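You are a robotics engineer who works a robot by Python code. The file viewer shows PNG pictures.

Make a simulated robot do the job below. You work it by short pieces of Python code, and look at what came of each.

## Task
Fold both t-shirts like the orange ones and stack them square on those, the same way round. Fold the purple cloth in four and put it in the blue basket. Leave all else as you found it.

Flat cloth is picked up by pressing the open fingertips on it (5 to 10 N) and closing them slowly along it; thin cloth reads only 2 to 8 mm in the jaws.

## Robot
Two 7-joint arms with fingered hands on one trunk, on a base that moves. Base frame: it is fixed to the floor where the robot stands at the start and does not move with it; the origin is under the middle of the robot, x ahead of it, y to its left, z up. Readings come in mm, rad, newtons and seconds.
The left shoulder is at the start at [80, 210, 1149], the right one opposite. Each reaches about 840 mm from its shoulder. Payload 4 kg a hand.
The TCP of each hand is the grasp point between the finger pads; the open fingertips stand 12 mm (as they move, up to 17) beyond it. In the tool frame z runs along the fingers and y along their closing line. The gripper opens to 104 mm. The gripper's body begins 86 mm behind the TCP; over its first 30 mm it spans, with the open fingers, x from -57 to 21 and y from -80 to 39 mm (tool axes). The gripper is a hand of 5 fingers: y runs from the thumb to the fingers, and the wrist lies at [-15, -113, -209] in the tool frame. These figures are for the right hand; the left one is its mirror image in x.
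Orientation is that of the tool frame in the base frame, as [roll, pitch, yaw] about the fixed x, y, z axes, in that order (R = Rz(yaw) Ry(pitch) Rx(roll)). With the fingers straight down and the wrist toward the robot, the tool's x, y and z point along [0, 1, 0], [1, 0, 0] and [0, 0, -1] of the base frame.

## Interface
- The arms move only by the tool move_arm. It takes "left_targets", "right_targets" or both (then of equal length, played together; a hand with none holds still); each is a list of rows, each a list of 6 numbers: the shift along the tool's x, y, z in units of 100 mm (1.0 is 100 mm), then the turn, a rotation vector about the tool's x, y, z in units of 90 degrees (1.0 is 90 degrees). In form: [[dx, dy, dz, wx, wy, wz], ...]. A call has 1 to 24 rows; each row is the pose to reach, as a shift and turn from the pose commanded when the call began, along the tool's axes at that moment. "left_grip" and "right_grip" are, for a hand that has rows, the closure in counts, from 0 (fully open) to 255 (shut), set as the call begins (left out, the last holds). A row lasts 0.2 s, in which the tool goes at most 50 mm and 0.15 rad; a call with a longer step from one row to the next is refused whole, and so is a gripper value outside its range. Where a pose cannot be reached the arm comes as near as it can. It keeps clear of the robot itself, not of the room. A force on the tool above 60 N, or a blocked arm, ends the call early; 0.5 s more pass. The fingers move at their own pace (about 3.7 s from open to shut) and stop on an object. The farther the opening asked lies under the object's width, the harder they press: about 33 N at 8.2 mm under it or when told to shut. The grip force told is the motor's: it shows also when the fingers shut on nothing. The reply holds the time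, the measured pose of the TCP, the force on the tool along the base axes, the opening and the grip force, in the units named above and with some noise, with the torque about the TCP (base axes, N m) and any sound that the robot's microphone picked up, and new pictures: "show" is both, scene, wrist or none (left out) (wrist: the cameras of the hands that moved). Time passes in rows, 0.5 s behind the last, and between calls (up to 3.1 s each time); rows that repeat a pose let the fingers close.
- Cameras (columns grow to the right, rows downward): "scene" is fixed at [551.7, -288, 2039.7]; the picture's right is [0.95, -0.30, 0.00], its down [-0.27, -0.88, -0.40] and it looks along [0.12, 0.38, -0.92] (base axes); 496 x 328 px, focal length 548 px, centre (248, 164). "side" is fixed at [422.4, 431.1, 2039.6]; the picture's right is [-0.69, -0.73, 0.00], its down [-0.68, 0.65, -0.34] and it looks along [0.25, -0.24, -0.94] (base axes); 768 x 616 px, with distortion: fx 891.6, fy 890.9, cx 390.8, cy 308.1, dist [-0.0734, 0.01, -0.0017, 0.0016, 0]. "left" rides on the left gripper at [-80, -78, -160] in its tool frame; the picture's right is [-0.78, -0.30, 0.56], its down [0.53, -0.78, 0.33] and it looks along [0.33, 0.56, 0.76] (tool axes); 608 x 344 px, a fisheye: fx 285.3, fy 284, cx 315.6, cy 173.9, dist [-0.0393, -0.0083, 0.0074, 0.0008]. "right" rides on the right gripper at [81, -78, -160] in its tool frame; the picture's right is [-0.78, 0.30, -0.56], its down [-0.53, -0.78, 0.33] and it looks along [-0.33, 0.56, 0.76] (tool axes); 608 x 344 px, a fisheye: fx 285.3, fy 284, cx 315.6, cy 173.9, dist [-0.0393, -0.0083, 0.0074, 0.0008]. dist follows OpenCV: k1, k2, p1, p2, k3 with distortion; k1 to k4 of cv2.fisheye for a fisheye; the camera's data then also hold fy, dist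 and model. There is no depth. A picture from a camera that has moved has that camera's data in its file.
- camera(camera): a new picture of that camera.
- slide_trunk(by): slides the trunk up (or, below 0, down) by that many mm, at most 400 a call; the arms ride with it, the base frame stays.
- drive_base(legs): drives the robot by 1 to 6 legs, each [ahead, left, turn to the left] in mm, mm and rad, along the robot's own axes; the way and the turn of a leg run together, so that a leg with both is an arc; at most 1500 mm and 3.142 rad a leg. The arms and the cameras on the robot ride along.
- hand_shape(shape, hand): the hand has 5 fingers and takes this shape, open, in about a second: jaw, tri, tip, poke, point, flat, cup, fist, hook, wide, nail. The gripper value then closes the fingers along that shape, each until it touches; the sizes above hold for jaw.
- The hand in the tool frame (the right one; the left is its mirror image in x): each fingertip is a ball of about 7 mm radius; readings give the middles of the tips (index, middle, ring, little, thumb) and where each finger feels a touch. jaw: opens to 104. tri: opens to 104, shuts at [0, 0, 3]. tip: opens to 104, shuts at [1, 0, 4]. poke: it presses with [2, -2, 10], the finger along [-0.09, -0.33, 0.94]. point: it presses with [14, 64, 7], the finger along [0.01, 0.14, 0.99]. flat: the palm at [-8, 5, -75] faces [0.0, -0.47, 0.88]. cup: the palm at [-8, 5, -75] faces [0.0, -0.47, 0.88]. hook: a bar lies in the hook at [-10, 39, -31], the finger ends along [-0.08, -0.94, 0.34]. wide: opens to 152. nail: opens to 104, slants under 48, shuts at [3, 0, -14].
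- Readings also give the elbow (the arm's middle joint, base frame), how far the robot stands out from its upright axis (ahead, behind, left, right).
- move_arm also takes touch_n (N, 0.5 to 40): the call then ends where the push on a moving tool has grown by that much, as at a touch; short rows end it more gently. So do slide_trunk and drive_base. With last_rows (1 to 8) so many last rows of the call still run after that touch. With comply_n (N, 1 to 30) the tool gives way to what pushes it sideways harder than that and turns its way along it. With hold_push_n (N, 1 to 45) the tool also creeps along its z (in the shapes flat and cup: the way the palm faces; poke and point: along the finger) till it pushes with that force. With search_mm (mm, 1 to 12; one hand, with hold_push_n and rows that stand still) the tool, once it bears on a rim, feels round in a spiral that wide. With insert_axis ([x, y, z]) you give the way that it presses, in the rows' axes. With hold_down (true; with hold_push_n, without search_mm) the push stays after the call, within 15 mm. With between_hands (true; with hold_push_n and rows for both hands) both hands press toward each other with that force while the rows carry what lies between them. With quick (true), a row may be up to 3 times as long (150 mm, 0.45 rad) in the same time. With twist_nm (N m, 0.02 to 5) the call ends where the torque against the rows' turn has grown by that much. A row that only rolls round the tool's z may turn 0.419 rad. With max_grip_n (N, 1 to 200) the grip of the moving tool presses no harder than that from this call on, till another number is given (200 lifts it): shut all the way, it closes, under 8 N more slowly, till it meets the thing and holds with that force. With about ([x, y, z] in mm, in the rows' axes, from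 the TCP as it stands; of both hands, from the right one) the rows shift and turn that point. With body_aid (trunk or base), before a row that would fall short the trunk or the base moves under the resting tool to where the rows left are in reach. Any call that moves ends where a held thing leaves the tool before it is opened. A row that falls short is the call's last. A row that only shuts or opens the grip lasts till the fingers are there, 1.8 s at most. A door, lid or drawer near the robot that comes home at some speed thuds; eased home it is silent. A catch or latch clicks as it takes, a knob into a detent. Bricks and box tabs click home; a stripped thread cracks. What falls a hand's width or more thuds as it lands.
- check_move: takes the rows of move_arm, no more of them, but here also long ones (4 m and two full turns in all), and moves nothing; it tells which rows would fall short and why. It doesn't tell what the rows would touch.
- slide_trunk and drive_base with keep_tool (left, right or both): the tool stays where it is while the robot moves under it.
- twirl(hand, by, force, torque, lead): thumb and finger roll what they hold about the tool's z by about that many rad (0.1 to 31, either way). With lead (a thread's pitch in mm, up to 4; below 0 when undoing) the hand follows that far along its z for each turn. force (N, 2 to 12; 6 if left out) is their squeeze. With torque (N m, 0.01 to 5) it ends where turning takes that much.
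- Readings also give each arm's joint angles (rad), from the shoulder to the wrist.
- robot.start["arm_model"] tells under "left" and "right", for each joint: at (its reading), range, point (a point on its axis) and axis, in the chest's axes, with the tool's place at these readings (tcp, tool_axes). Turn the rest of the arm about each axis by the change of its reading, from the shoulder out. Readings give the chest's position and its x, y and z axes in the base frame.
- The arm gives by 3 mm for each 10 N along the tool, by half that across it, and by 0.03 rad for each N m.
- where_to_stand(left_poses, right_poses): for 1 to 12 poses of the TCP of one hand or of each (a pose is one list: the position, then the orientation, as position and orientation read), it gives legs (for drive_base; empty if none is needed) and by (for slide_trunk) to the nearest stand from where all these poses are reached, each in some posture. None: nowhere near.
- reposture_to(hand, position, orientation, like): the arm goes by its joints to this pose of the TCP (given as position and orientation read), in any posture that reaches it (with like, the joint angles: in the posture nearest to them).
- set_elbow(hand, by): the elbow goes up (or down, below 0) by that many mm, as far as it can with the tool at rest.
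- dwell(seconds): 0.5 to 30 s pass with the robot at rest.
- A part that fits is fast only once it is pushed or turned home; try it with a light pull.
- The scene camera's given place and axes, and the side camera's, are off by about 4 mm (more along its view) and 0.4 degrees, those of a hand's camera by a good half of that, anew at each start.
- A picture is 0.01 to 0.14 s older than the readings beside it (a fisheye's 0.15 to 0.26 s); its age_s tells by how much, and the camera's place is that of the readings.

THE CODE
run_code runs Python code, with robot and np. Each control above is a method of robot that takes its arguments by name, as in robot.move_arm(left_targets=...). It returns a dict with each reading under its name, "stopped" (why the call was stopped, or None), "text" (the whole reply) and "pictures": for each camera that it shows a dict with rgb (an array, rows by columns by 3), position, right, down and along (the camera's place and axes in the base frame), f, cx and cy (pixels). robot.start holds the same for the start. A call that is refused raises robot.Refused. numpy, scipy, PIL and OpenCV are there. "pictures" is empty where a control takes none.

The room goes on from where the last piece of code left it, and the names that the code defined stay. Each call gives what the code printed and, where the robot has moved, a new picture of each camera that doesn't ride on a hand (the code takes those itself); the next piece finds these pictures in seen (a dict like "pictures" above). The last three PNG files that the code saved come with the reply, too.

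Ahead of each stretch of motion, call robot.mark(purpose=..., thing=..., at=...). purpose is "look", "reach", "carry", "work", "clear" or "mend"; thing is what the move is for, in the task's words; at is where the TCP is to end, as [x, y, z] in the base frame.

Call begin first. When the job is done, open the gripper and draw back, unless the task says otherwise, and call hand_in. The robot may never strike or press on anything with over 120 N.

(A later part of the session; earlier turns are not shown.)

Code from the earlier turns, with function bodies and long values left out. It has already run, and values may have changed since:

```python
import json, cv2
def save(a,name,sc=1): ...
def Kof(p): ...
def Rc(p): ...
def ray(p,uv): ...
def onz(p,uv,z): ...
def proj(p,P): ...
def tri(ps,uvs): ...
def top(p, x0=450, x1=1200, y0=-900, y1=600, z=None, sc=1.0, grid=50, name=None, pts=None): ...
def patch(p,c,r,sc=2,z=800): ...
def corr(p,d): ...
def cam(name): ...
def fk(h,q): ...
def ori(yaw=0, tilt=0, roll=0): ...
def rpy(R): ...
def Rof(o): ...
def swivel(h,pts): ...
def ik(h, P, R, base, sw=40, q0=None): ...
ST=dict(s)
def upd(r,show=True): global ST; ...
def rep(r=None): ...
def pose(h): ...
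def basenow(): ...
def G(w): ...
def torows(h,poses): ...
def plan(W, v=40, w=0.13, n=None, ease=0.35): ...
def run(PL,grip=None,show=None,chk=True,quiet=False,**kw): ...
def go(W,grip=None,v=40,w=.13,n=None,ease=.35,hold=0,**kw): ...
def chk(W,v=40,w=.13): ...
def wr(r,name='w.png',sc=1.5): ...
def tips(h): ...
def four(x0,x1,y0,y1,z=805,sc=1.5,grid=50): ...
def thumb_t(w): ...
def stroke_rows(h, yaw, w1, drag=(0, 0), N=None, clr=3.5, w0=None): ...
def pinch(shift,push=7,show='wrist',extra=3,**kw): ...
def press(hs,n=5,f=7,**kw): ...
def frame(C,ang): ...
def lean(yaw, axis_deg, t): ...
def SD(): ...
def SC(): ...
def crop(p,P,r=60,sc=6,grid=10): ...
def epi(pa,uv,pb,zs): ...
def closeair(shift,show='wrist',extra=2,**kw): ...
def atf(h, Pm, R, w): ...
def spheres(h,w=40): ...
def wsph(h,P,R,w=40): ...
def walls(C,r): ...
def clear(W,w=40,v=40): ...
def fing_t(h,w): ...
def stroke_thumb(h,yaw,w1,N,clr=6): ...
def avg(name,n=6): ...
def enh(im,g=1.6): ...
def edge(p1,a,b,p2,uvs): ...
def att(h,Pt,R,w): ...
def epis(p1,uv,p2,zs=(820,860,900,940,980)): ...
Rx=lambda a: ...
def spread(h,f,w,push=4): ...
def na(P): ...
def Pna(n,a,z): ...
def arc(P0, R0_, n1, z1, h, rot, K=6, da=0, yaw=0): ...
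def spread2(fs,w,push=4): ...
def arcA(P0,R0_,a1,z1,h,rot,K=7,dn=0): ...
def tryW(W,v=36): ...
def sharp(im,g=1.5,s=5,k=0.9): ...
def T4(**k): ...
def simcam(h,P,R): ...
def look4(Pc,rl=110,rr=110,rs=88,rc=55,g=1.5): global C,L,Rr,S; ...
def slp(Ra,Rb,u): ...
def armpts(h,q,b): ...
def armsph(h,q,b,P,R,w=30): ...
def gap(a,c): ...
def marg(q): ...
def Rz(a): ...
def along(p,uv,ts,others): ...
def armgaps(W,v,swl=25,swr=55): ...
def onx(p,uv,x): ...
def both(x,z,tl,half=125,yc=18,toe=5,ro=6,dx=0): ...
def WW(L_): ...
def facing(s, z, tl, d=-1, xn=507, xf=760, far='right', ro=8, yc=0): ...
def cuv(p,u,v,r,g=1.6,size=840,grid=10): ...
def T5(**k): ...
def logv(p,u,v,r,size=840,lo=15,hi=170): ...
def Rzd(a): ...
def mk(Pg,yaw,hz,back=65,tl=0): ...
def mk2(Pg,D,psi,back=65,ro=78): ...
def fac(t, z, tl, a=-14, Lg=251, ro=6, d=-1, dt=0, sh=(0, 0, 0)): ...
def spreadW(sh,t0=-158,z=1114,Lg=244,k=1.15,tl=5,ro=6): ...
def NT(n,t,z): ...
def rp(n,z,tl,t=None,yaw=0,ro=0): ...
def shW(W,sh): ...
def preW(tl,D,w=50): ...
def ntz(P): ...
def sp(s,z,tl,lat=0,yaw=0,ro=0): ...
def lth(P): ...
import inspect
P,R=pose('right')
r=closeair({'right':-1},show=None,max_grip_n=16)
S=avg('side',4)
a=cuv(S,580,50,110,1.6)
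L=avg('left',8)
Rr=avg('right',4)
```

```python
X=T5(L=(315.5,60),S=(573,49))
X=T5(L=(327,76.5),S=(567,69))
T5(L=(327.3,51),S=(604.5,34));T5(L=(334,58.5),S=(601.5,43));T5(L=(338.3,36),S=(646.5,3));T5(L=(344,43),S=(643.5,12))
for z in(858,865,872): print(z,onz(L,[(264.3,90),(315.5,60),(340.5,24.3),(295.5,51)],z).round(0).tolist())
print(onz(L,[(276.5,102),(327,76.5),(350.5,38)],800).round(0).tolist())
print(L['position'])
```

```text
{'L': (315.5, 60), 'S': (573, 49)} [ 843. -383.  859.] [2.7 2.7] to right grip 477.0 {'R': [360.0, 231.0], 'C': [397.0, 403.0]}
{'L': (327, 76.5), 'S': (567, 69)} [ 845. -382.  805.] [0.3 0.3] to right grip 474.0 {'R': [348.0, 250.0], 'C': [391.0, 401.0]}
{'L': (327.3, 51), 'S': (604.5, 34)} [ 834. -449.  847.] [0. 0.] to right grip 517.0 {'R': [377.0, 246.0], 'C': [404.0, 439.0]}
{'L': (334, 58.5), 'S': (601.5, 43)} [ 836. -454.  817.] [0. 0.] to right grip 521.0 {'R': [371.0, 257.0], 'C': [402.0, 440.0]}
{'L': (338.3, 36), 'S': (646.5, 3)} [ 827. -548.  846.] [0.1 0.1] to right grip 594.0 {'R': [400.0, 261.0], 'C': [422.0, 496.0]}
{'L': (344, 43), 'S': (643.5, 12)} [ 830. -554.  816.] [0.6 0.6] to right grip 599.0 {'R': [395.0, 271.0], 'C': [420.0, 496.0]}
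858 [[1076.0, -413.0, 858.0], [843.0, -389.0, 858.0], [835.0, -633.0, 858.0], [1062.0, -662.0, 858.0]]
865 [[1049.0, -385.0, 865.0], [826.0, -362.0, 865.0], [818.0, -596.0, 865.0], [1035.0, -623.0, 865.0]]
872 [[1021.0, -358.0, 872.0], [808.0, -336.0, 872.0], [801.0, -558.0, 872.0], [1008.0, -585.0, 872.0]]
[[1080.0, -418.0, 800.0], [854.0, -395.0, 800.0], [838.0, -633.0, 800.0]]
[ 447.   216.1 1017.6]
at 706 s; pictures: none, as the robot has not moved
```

```python
print(ntz(pose('right')[0]))
W={'right':[(NT(-8,-52,835),ori(-7,58,0)),(NT(12,-52,885),ori(-6,42,0))]}
tryW(W,14)
robot.mark(purpose='carry',thing='purple cloth',at=W['right'][-1][0].round().tolist())
r=go(W,v=14,w=.08)
look4(np.array([560,-55,850.]))
```

```text
[[-11.1 -51.6 810.9]]
6 every row is in reach
t 707.7 stopped None base [27.1, 93.4, -0.001] chest [31.8, 94.2, 1177.7]
  l [581.1, 135.8, 898.8] F [-0.5, 0.2, 2.0] w 12.2 g 0.1 el [247.0, 397.0, 927.0] q [0.51, 0.63, -0.75, 1.48, 1.17, -1.17, -0.8]
  r [528.4, -52.4, 884.4] F [-0.9, -1.9, 0.1] w 0.0 g 15.6 el [189.0, -323.0, 976.0] q [1.13, 0.79, -2.16, 1.98, -0.76, -1.24, 1.6]
   {"right joints allow a turn about the tool's z of": [5.236, -1.396], 'stops so far': 1}
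at 708 s; pictures: scene, side, t1.png, t2.png
```

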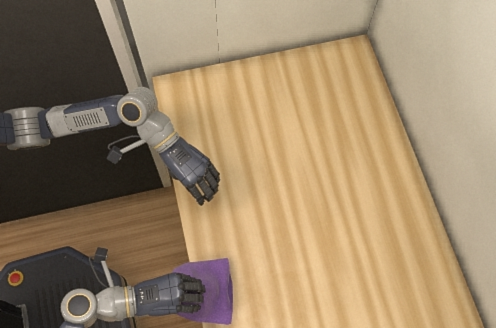

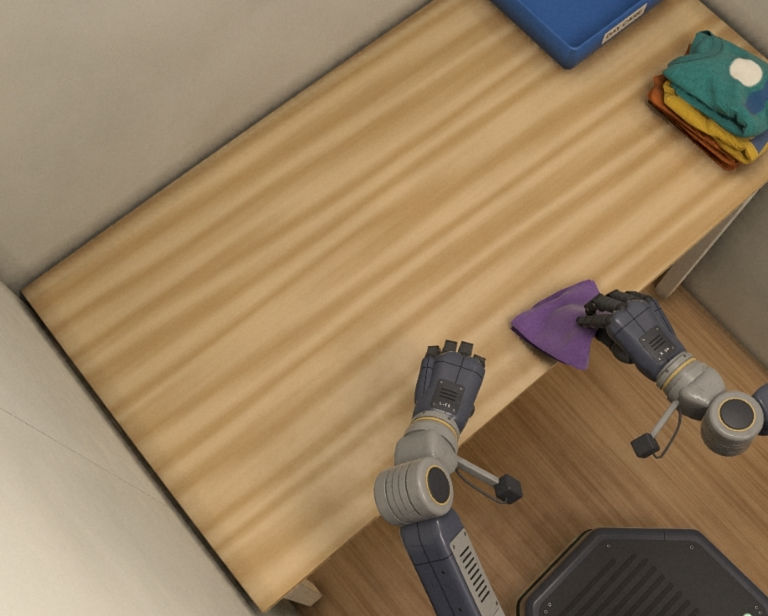

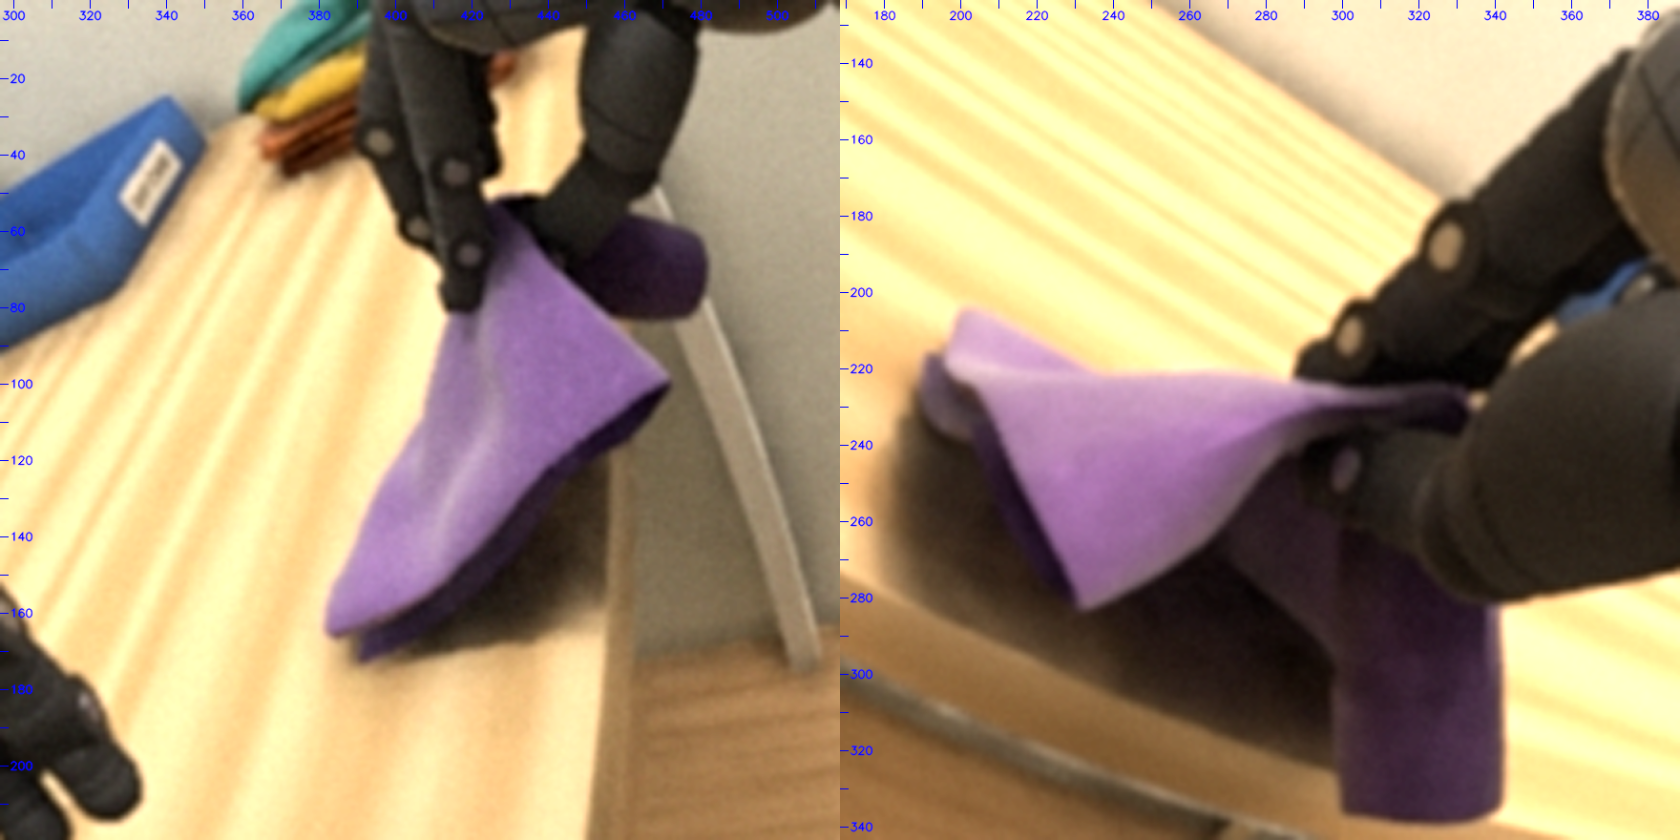

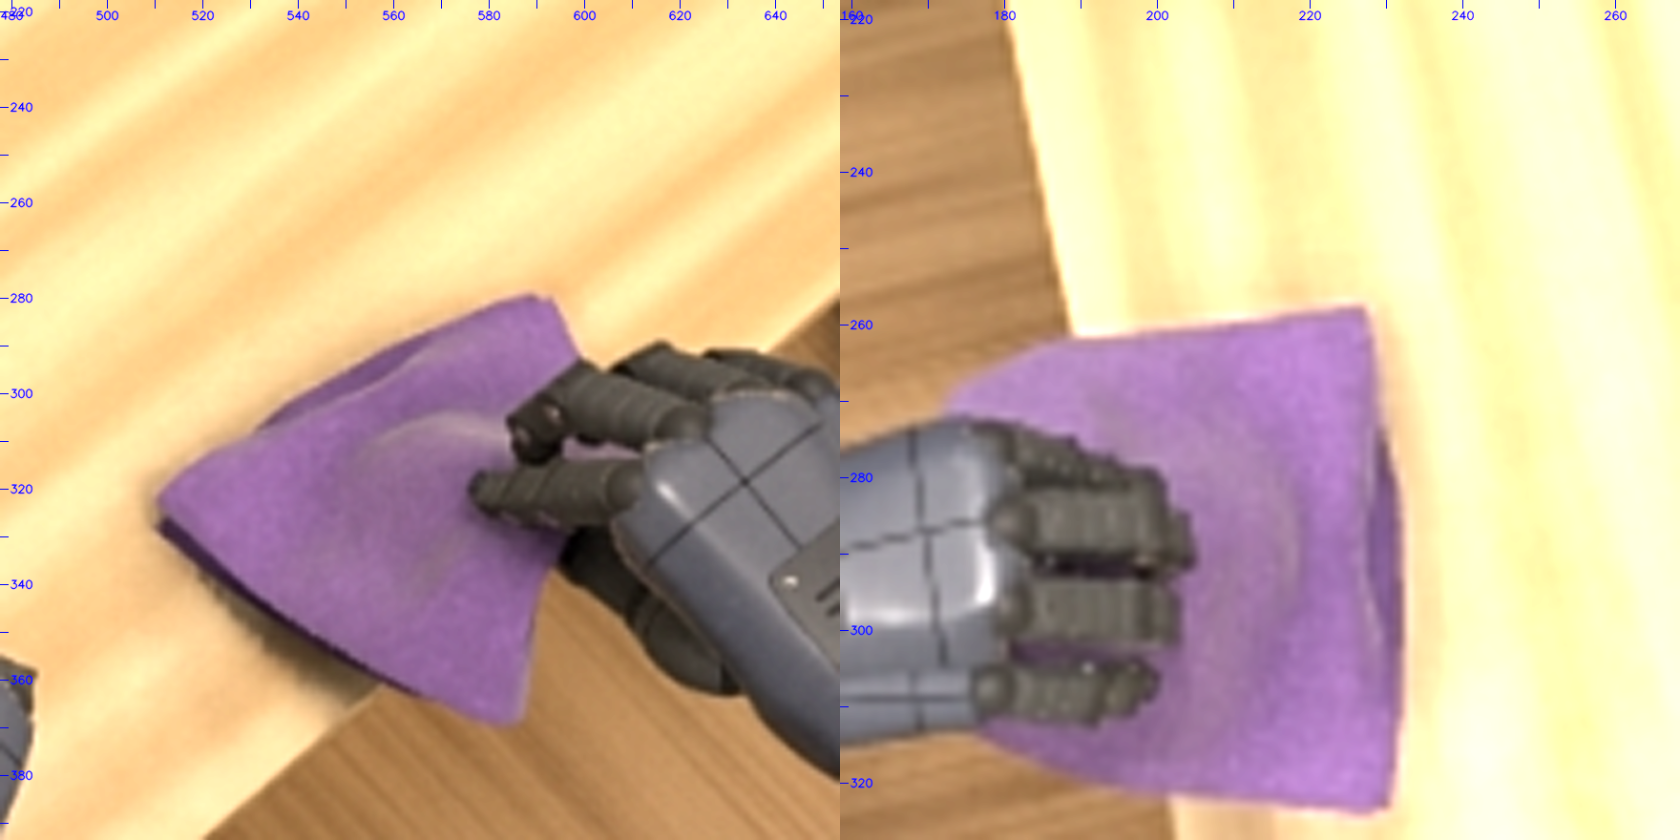

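```python
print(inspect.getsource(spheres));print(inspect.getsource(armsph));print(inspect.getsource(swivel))
q=np.array(ST['right_joint angles']);p_,r_,pts_=fk('right',q);print('swivel now',swivel('right',pts_))
BO=np.array([842.,-378,0]);BH=-3.7
def BK(a,b,z): # a: from near outer wall inward; b: from left outer wall to the right
    h=np.radians(BH);return BO+a*np.array([np.cos(h),np.sin(h),0])+b*np.array([np.sin(h),-np.cos(h),0])+np.array([0,0,z])
print(BK(0,246,860),BK(230,0,860),BK(230,246,860),BK(115,123,803))
poses=[(BK(150,123,1010),ori(-4,40,0)),(BK(160,123,925),ori(-4,36,0)),(BK(88,123,822),ori(-4,22,0)),(BK(88,123,980),ori(-4,18,0))]
for b in [(270,-100,0,1300),(270,-130,0,1300),(240,-130,0,1300),(270,-100,0,1340),(270,-130,0,1270)]:
    print(b)
    for sw in(25,50):
        qq=q;o=[]
        for P,R in poses:
            qq,e,el,s=ik('right',P,R,b,sw,qq);o.append((round(e),round(marg(qq),2),round(qq[3],2),el.round().astype(int).tolist()))
        print('  ',sw,o)
```

```text
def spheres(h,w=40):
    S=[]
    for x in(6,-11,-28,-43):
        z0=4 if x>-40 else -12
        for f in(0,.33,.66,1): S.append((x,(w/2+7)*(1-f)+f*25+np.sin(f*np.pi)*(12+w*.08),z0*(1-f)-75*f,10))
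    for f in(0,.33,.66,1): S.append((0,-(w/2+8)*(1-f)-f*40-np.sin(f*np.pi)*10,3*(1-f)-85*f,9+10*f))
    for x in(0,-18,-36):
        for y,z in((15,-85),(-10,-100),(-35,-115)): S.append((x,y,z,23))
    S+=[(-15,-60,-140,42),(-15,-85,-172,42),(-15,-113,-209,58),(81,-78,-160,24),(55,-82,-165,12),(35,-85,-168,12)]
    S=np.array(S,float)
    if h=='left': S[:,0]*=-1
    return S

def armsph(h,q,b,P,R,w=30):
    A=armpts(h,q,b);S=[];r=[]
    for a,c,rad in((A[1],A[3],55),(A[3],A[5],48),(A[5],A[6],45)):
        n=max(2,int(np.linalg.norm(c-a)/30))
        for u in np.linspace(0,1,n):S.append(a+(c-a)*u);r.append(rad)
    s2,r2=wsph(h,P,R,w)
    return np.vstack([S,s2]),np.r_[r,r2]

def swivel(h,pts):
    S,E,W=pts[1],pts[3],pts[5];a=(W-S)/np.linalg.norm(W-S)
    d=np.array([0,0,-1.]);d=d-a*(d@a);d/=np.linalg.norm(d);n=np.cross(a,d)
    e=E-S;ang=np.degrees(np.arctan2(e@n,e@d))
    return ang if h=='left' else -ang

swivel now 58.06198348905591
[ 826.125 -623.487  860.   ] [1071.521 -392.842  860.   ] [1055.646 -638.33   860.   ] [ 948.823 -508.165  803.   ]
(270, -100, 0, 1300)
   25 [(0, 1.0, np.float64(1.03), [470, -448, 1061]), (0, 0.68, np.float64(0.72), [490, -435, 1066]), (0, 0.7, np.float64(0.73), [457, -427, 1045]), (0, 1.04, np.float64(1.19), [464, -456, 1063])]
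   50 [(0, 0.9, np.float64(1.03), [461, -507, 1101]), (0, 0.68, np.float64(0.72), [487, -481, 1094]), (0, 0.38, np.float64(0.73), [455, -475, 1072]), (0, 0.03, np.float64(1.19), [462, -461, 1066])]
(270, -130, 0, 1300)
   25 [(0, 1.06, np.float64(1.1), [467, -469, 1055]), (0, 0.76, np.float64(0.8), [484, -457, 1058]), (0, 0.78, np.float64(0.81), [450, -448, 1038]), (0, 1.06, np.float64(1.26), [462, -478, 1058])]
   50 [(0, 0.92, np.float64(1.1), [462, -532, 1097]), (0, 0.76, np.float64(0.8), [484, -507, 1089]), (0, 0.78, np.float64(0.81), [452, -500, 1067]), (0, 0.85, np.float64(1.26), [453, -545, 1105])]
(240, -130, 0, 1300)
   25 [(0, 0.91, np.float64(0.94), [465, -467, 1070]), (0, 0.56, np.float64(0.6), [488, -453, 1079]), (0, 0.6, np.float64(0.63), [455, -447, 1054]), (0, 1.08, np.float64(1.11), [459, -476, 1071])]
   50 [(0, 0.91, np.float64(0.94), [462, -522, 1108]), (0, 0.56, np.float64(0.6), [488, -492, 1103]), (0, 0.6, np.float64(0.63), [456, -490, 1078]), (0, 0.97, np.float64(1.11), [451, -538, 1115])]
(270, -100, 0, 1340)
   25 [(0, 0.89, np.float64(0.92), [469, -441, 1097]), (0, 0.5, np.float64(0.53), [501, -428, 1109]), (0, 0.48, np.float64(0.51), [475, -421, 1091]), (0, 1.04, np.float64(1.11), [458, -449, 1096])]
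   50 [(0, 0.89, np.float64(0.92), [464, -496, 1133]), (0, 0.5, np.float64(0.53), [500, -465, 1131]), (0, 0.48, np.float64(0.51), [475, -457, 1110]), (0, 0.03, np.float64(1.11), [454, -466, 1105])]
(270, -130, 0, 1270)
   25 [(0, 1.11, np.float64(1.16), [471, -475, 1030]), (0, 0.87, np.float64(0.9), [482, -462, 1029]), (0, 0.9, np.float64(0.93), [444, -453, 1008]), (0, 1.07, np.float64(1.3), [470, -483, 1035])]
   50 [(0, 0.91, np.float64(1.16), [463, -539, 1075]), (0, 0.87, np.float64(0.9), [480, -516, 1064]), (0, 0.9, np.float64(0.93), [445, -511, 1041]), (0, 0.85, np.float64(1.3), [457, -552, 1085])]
at 708 s; pictures: none, as the robot has not moved
```

```python
robot.mark(purpose='carry',thing='purple cloth',at=[528,-52,1005])
r=upd(robot.slide_trunk(by=120))
look4(np.array([545,-55,940.]),rl=120,rr=130,rs=100,rc=65)
```

```text
t 709.8 stopped None base [27.1, 93.4, -0.001] chest [32.2, 94.2, 1298.1]
  l [581.4, 136.0, 1018.1] F [-0.9, 0.6, 0.2] w 12.2 g 0.0 el [247.0, 397.0, 1047.0] q [0.51, 0.63, -0.75, 1.47, 1.17, -1.17, -0.8]
  r [529.0, -52.8, 1003.4] F [-1.8, 0.0, -0.9] w 0.0 g 16.3 el [188.0, -323.0, 1095.0] q [1.13, 0.79, -2.17, 1.98, -0.77, -1.23, 1.6]
   {'stops so far': 1}
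at 711 s; pictures: scene, side, t1.png, t2.png
```

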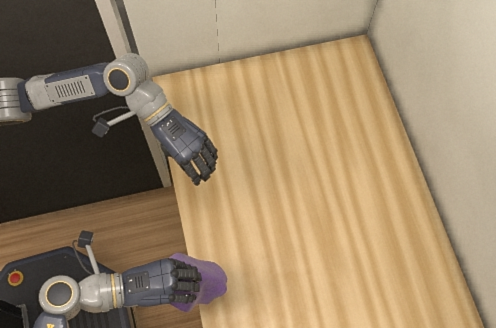

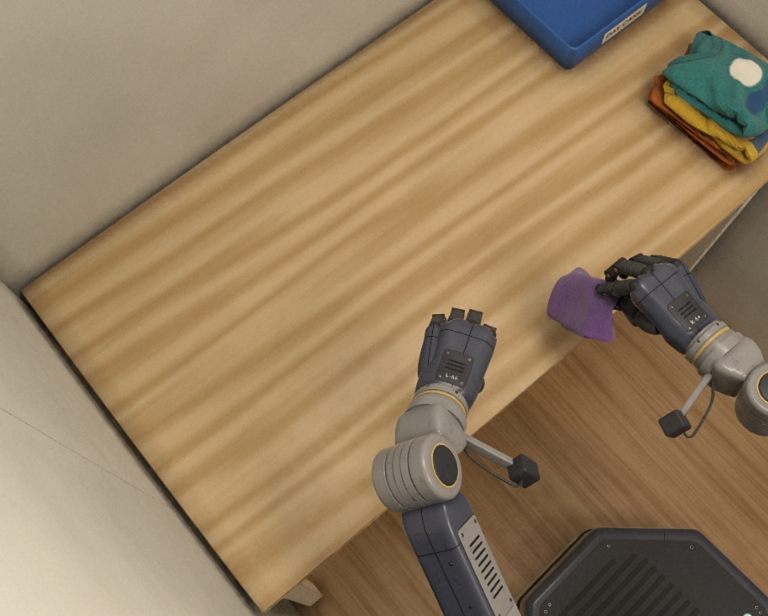

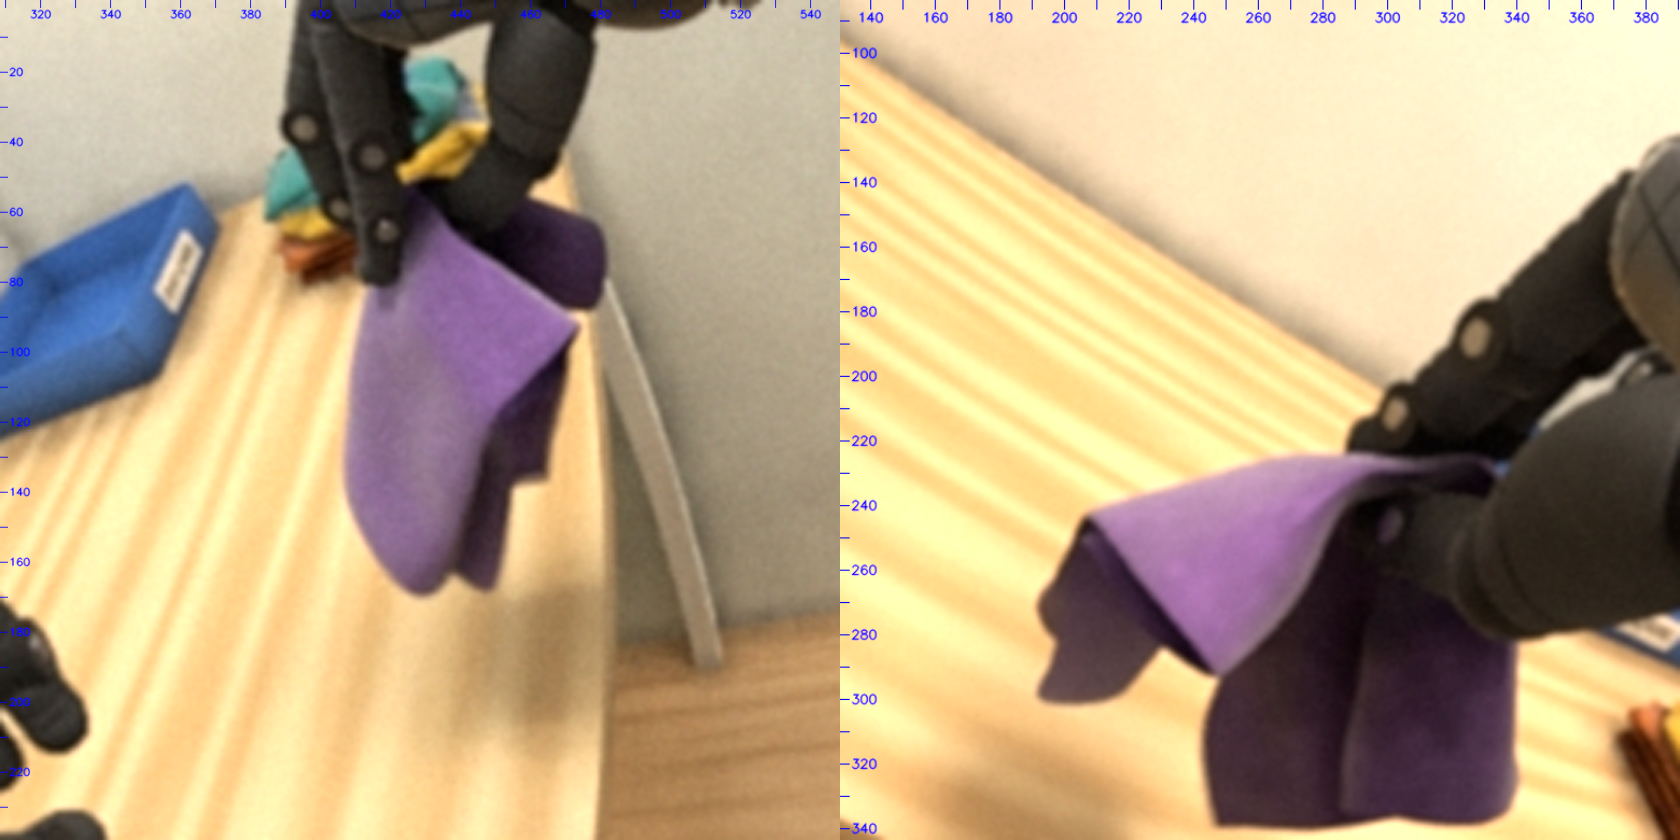

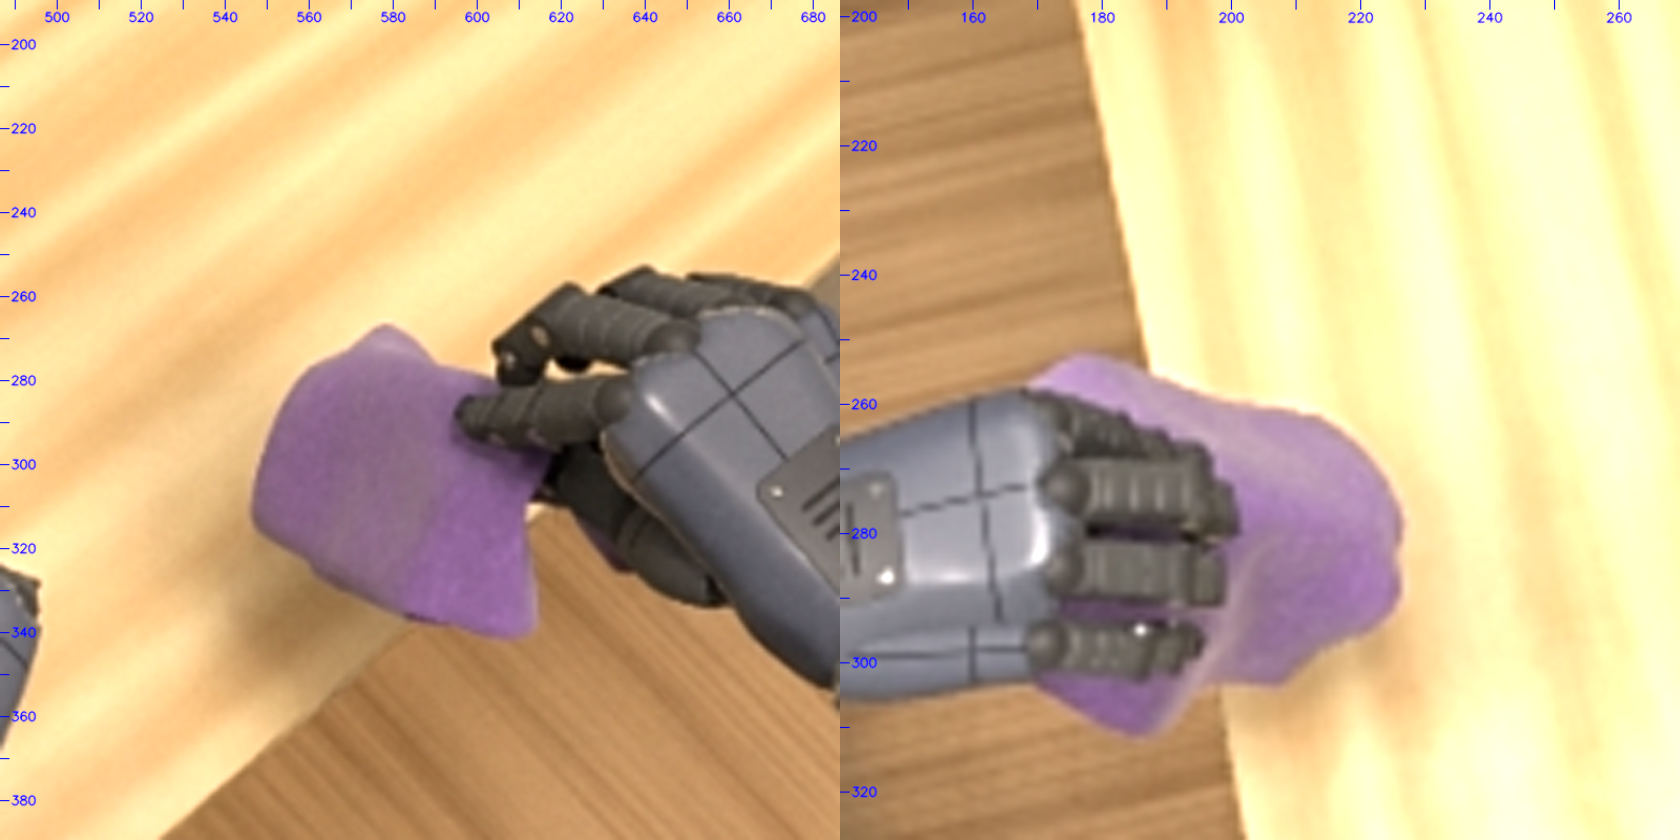

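```python
robot.mark(purpose='carry',thing='purple cloth',at=[772,-246,1003])
r=upd(robot.drive_base(legs=[[243,-193,0]]))
L=avg('left',4);Rr=avg('right',4)
save(cv2.resize(enh(L['rgb'],1.3),None,fx=2.4,fy=2.4,interpolation=cv2.INTER_CUBIC),'t1.png')
save(cv2.resize(enh(Rr['rgb'],1.3),None,fx=2.4,fy=2.4,interpolation=cv2.INTER_CUBIC),'t2.png')
```

```text
t 713.4 stopped None base [269.2, -101.2, -0.008] chest [277.1, -100.6, 1298.1]
  l [826.3, -61.3, 1019.0] F [0.5, 0.8, 0.9] w 12.2 g 0.1 el [493.0, 201.0, 1048.0] q [0.51, 0.63, -0.75, 1.48, 1.17, -1.17, -0.8]
  r [772.9, -249.7, 1004.1] F [-1.4, -0.2, -0.4] w 0.0 g 15.7 el [431.0, -518.0, 1095.0] q [1.13, 0.79, -2.17, 1.98, -0.76, -1.23, 1.6]
   {'stops so far': 1}
at 715 s; pictures: scene, side, t1.png, t2.png
```

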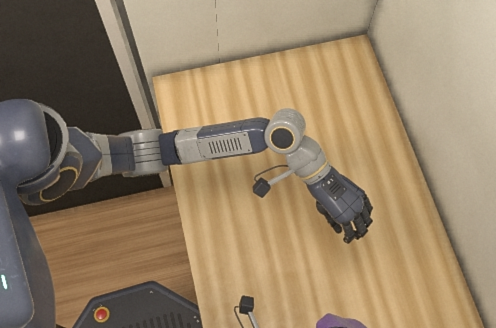

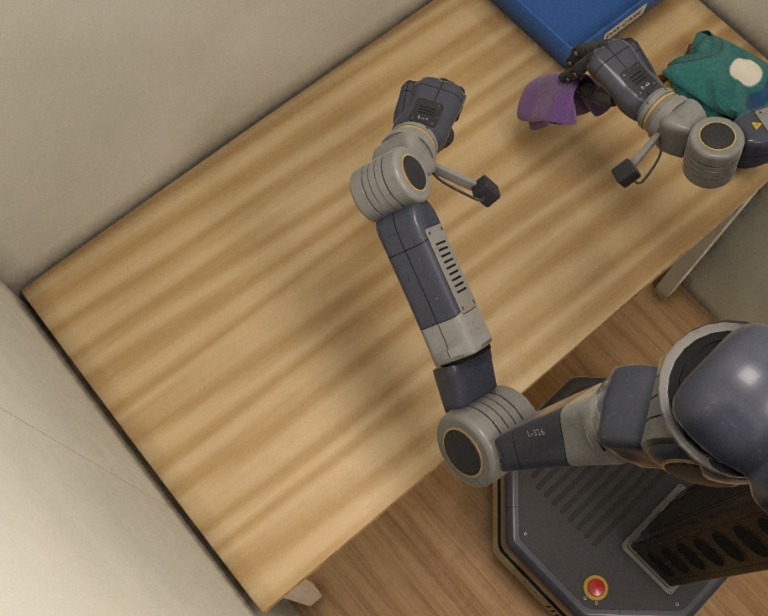

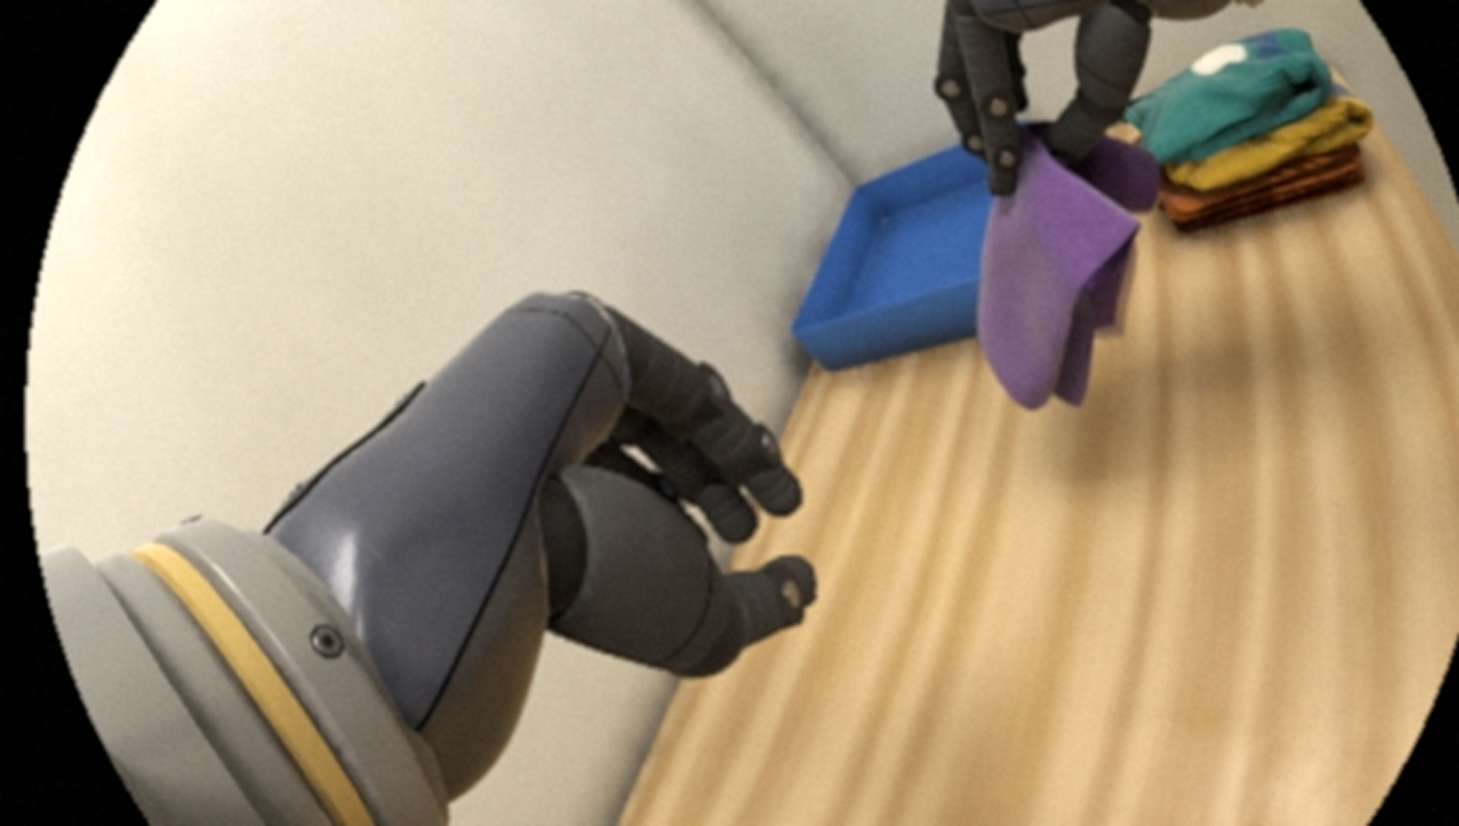

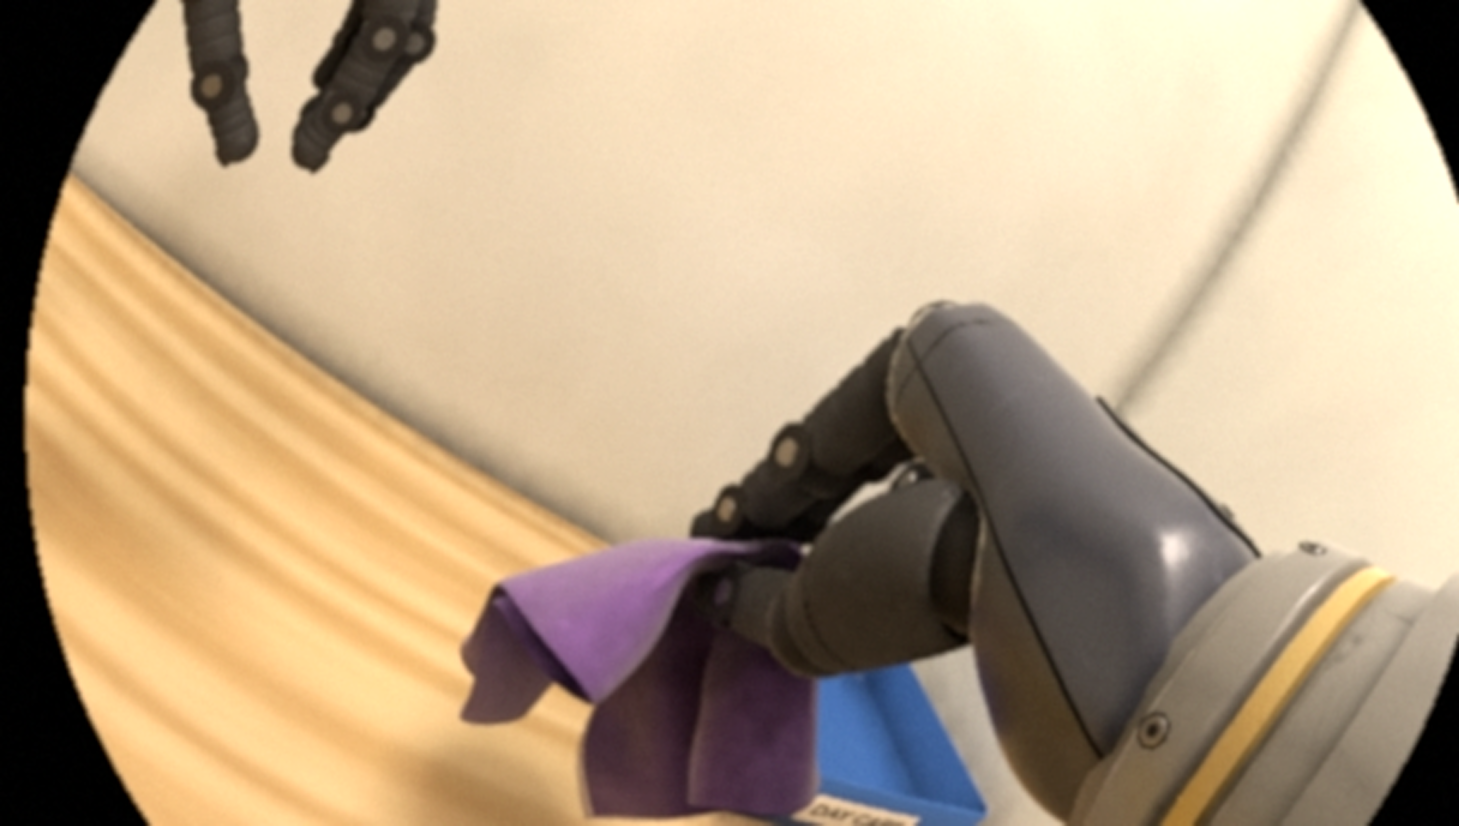

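```python
S=avg('side',3);L=avg('left',6);Rr=avg('right',6)
def ovl(p,loops,col=(255,255,0),k=4):
    im=cv2.resize(enh(p['rgb'],1.7),None,fx=k,fy=k,interpolation=cv2.INTER_CUBIC)
    for lp in loops:
        lp=np.array(lp);pts=np.vstack([np.linspace(lp[i],lp[(i+1)%len(lp)],12) for i in range(len(lp))])
        uv=((proj(p,pts)+.5)*k).astype(np.int32);cv2.polylines(im,[uv],False,col,1,cv2.LINE_AA)
    return im
rim=[BK(0,0,860),BK(230,0,860),BK(230,246,860),BK(0,246,860)];bot=[BK(3,3,800),BK(227,3,800),BK(227,243,800),BK(3,243,800)]
save(ovl(L,[rim,bot],k=6)[0:1100,1850:3100],'t1.png');save(ovl(Rr,[rim,bot],k=6)[1200:,1100:2600],'t2.png')
save(cuv(S,570,90,75,1.6),'t3.png')
print(onz(L,[(330.5,137),(356,78)],860).round(0),onz(Rr,[(411,338),(379,276)],860).round(0))
```

```text
[[1065. -402.  860.]
 [1055. -638.  860.]] [[ 831. -616.  860.]
 [1018. -634.  860.]]
at 715 s; pictures: t1.png, t2.png, t3.png
```

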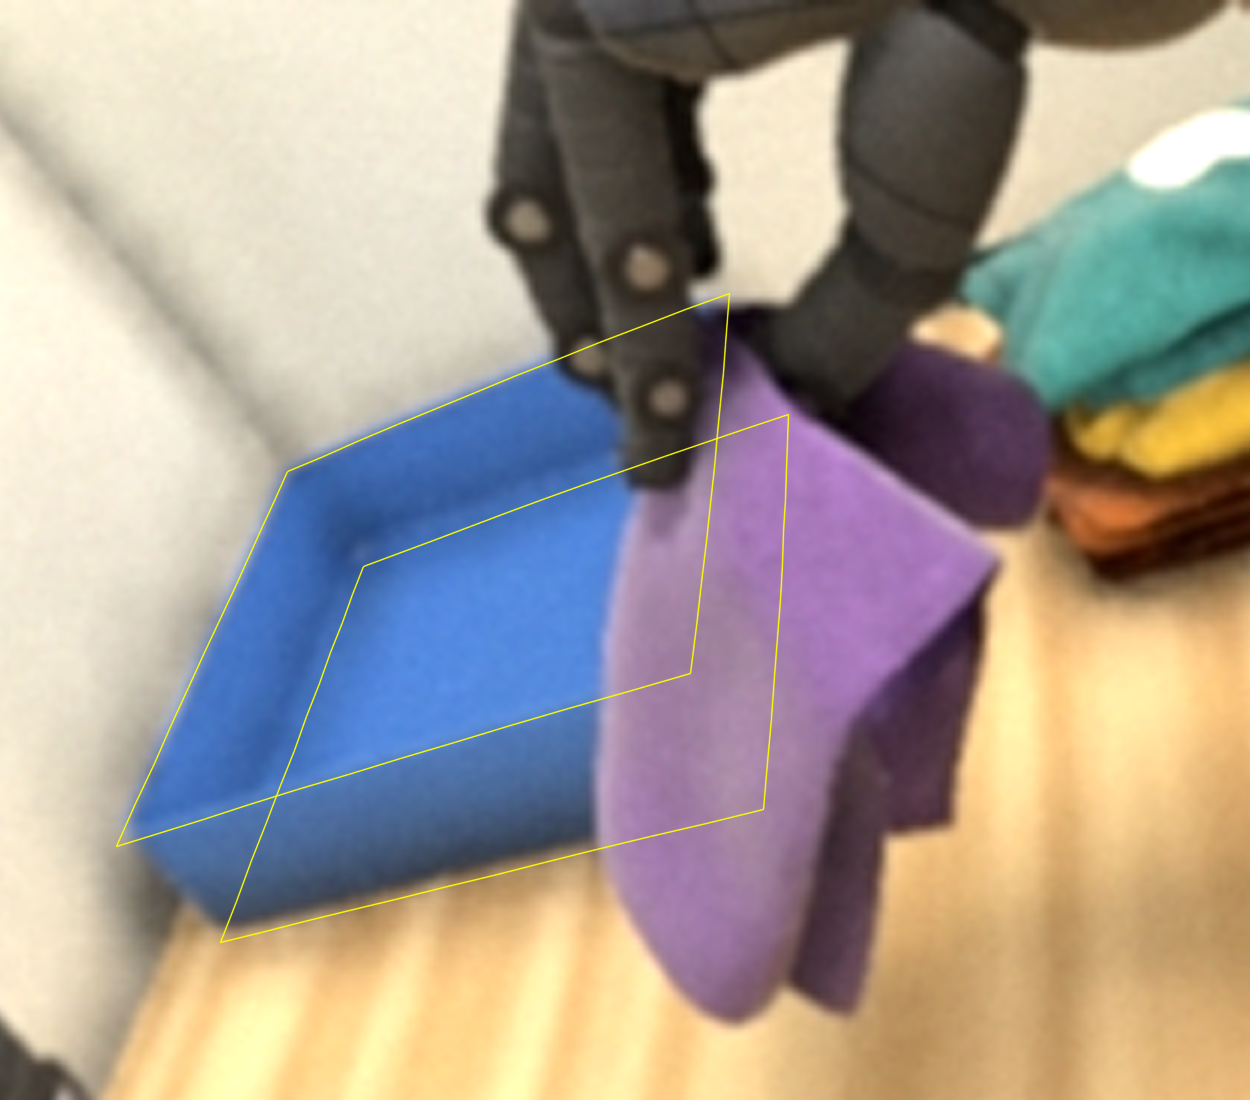

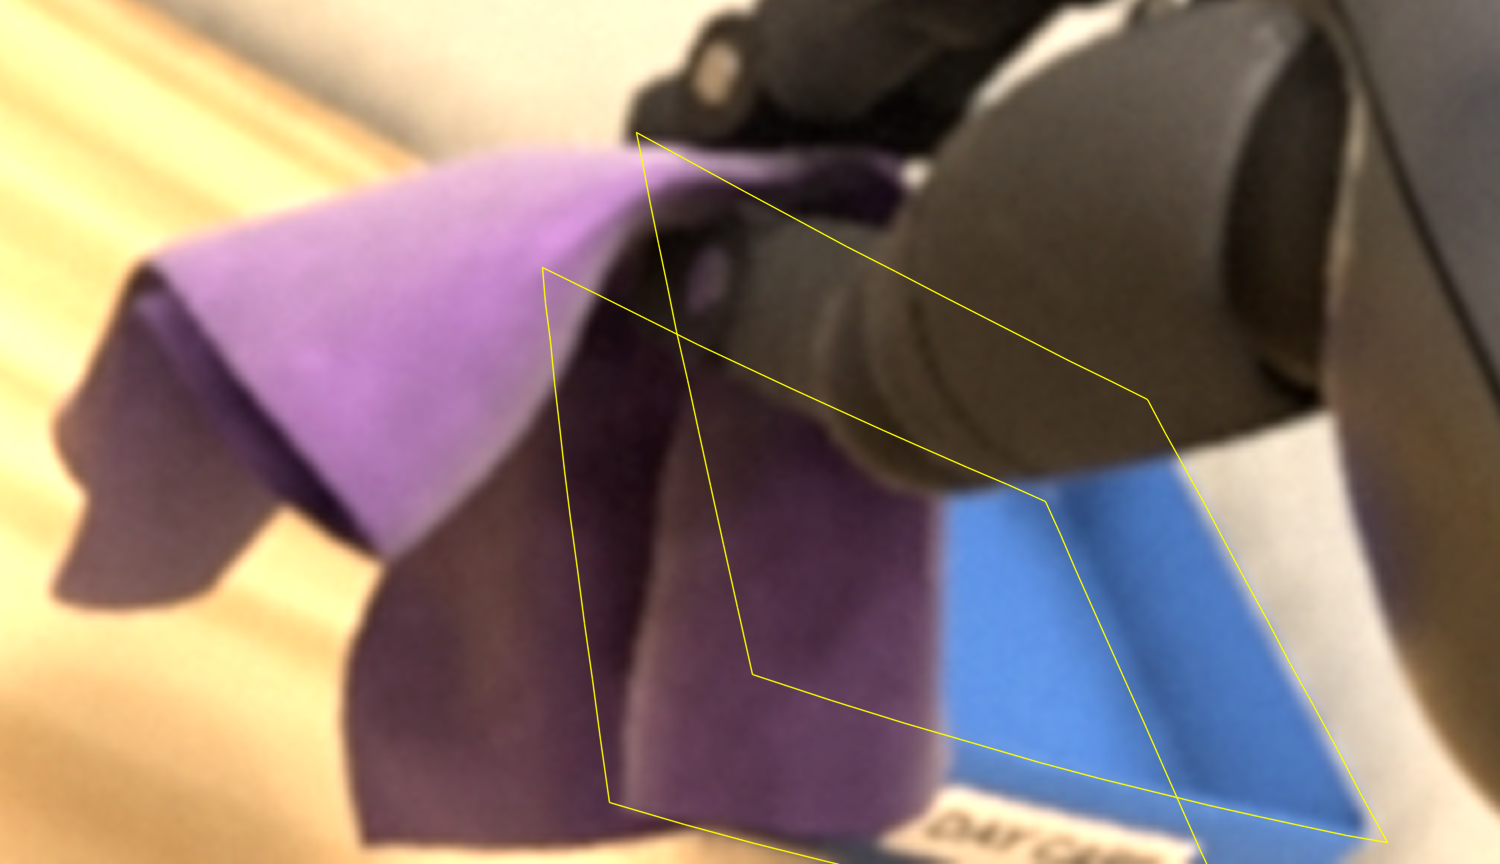

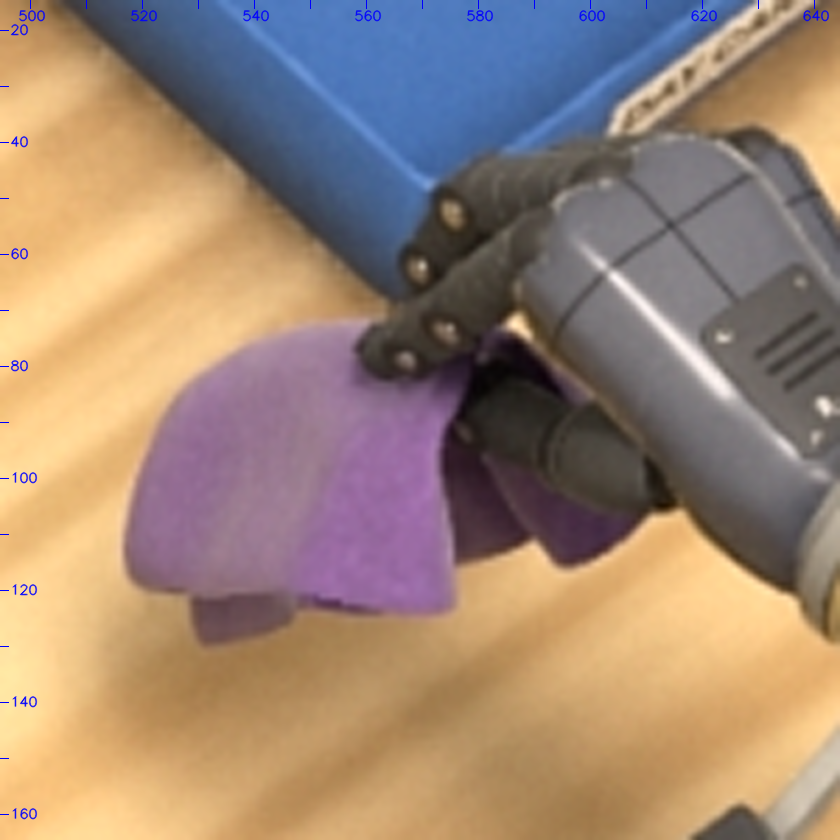

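```python
P0=pose('right')[0]
for k in [dict(L=(450.3,168.7),R=(192,299),S=(531,130)),dict(L=(430.3,170),R=(192,271),S=(518,116)),dict(L=(466.2,137),R=(243.5,340)),dict(L=(474.5,93),R=(247,292),S=(575.5,123)),dict(L=(477,87),R=(287,338),S=(596,115.5))]:
    X=T5(**k);print('   rel',(X-P0).round(0))
```

```text
{'L': (450.3, 168.7), 'R': (192, 299), 'S': (531, 130)} [ 784. -215.  879.] [1.5 0.6 1.6] to right grip 130.0 {'C': [340.0, 326.0]}
   rel [  11.   35. -125.]
{'L': (430.3, 170), 'R': (192, 271), 'S': (518, 116)} [ 808. -209.  891.] [0.9 1.5 0.9] to right grip 125.0 {'C': [351.0, 319.0]}
   rel [  36.   40. -113.]
{'L': (466.2, 137), 'R': (243.5, 340)} [ 762. -271.  872.] [0.9 0.9] to right grip 134.0 {'S': [566.0, 118.0], 'C': [340.0, 357.0]}
   rel [ -10.  -21. -132.]
{'L': (474.5, 93), 'R': (247, 292), 'S': (575.5, 123)} [ 720. -214.  976.] [1.8 0.6 1.4] to right grip 70.0 {'C': [316.0, 330.0]}
   rel [-53.  36. -28.]
{'L': (477, 87), 'R': (287, 338), 'S': (596, 115.5)} [ 717. -259.  950.] [4.3 2.  3.2] to right grip 78.0 {'C': [322.0, 356.0]}
   rel [-56.  -9. -54.]
at 715 s; pictures: none, as the robot has not moved
```

```python
W={'right':[(np.array([835,-320,1015.]),ori(-5,4,0))]}
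tryW(W,25)
robot.mark(purpose='carry',thing='purple cloth',at=[835,-320,1015])
r=go(W,v=25,w=.09)
look4(np.array([835,-320,950.]),rl=90,rr=130,rs=80,rc=65)
```

```text
6 every row is in reach
t 716.7 stopped None base [269.1, -101.2, -0.008] chest [277.6, -100.9, 1298.1]
  l [826.8, -61.7, 1018.7] F [-0.5, 0.9, 1.2] w 12.2 g 0.0 el [493.0, 201.0, 1048.0] q [0.51, 0.63, -0.75, 1.48, 1.17, -1.17, -0.8]
  r [835.4, -319.5, 1014.7] F [-1.7, 0.0, -2.6] w 0.0 g 15.4 el [504.0, -547.0, 1192.0] q [0.92, 1.21, -1.56, 1.72, 0.64, -1.18, 0.97]
   {"right joints allow a turn about the tool's z of": [2.443, -3.316], 'stops so far': 1}
at 718 s; pictures: scene, side, t1.png, t2.png
```

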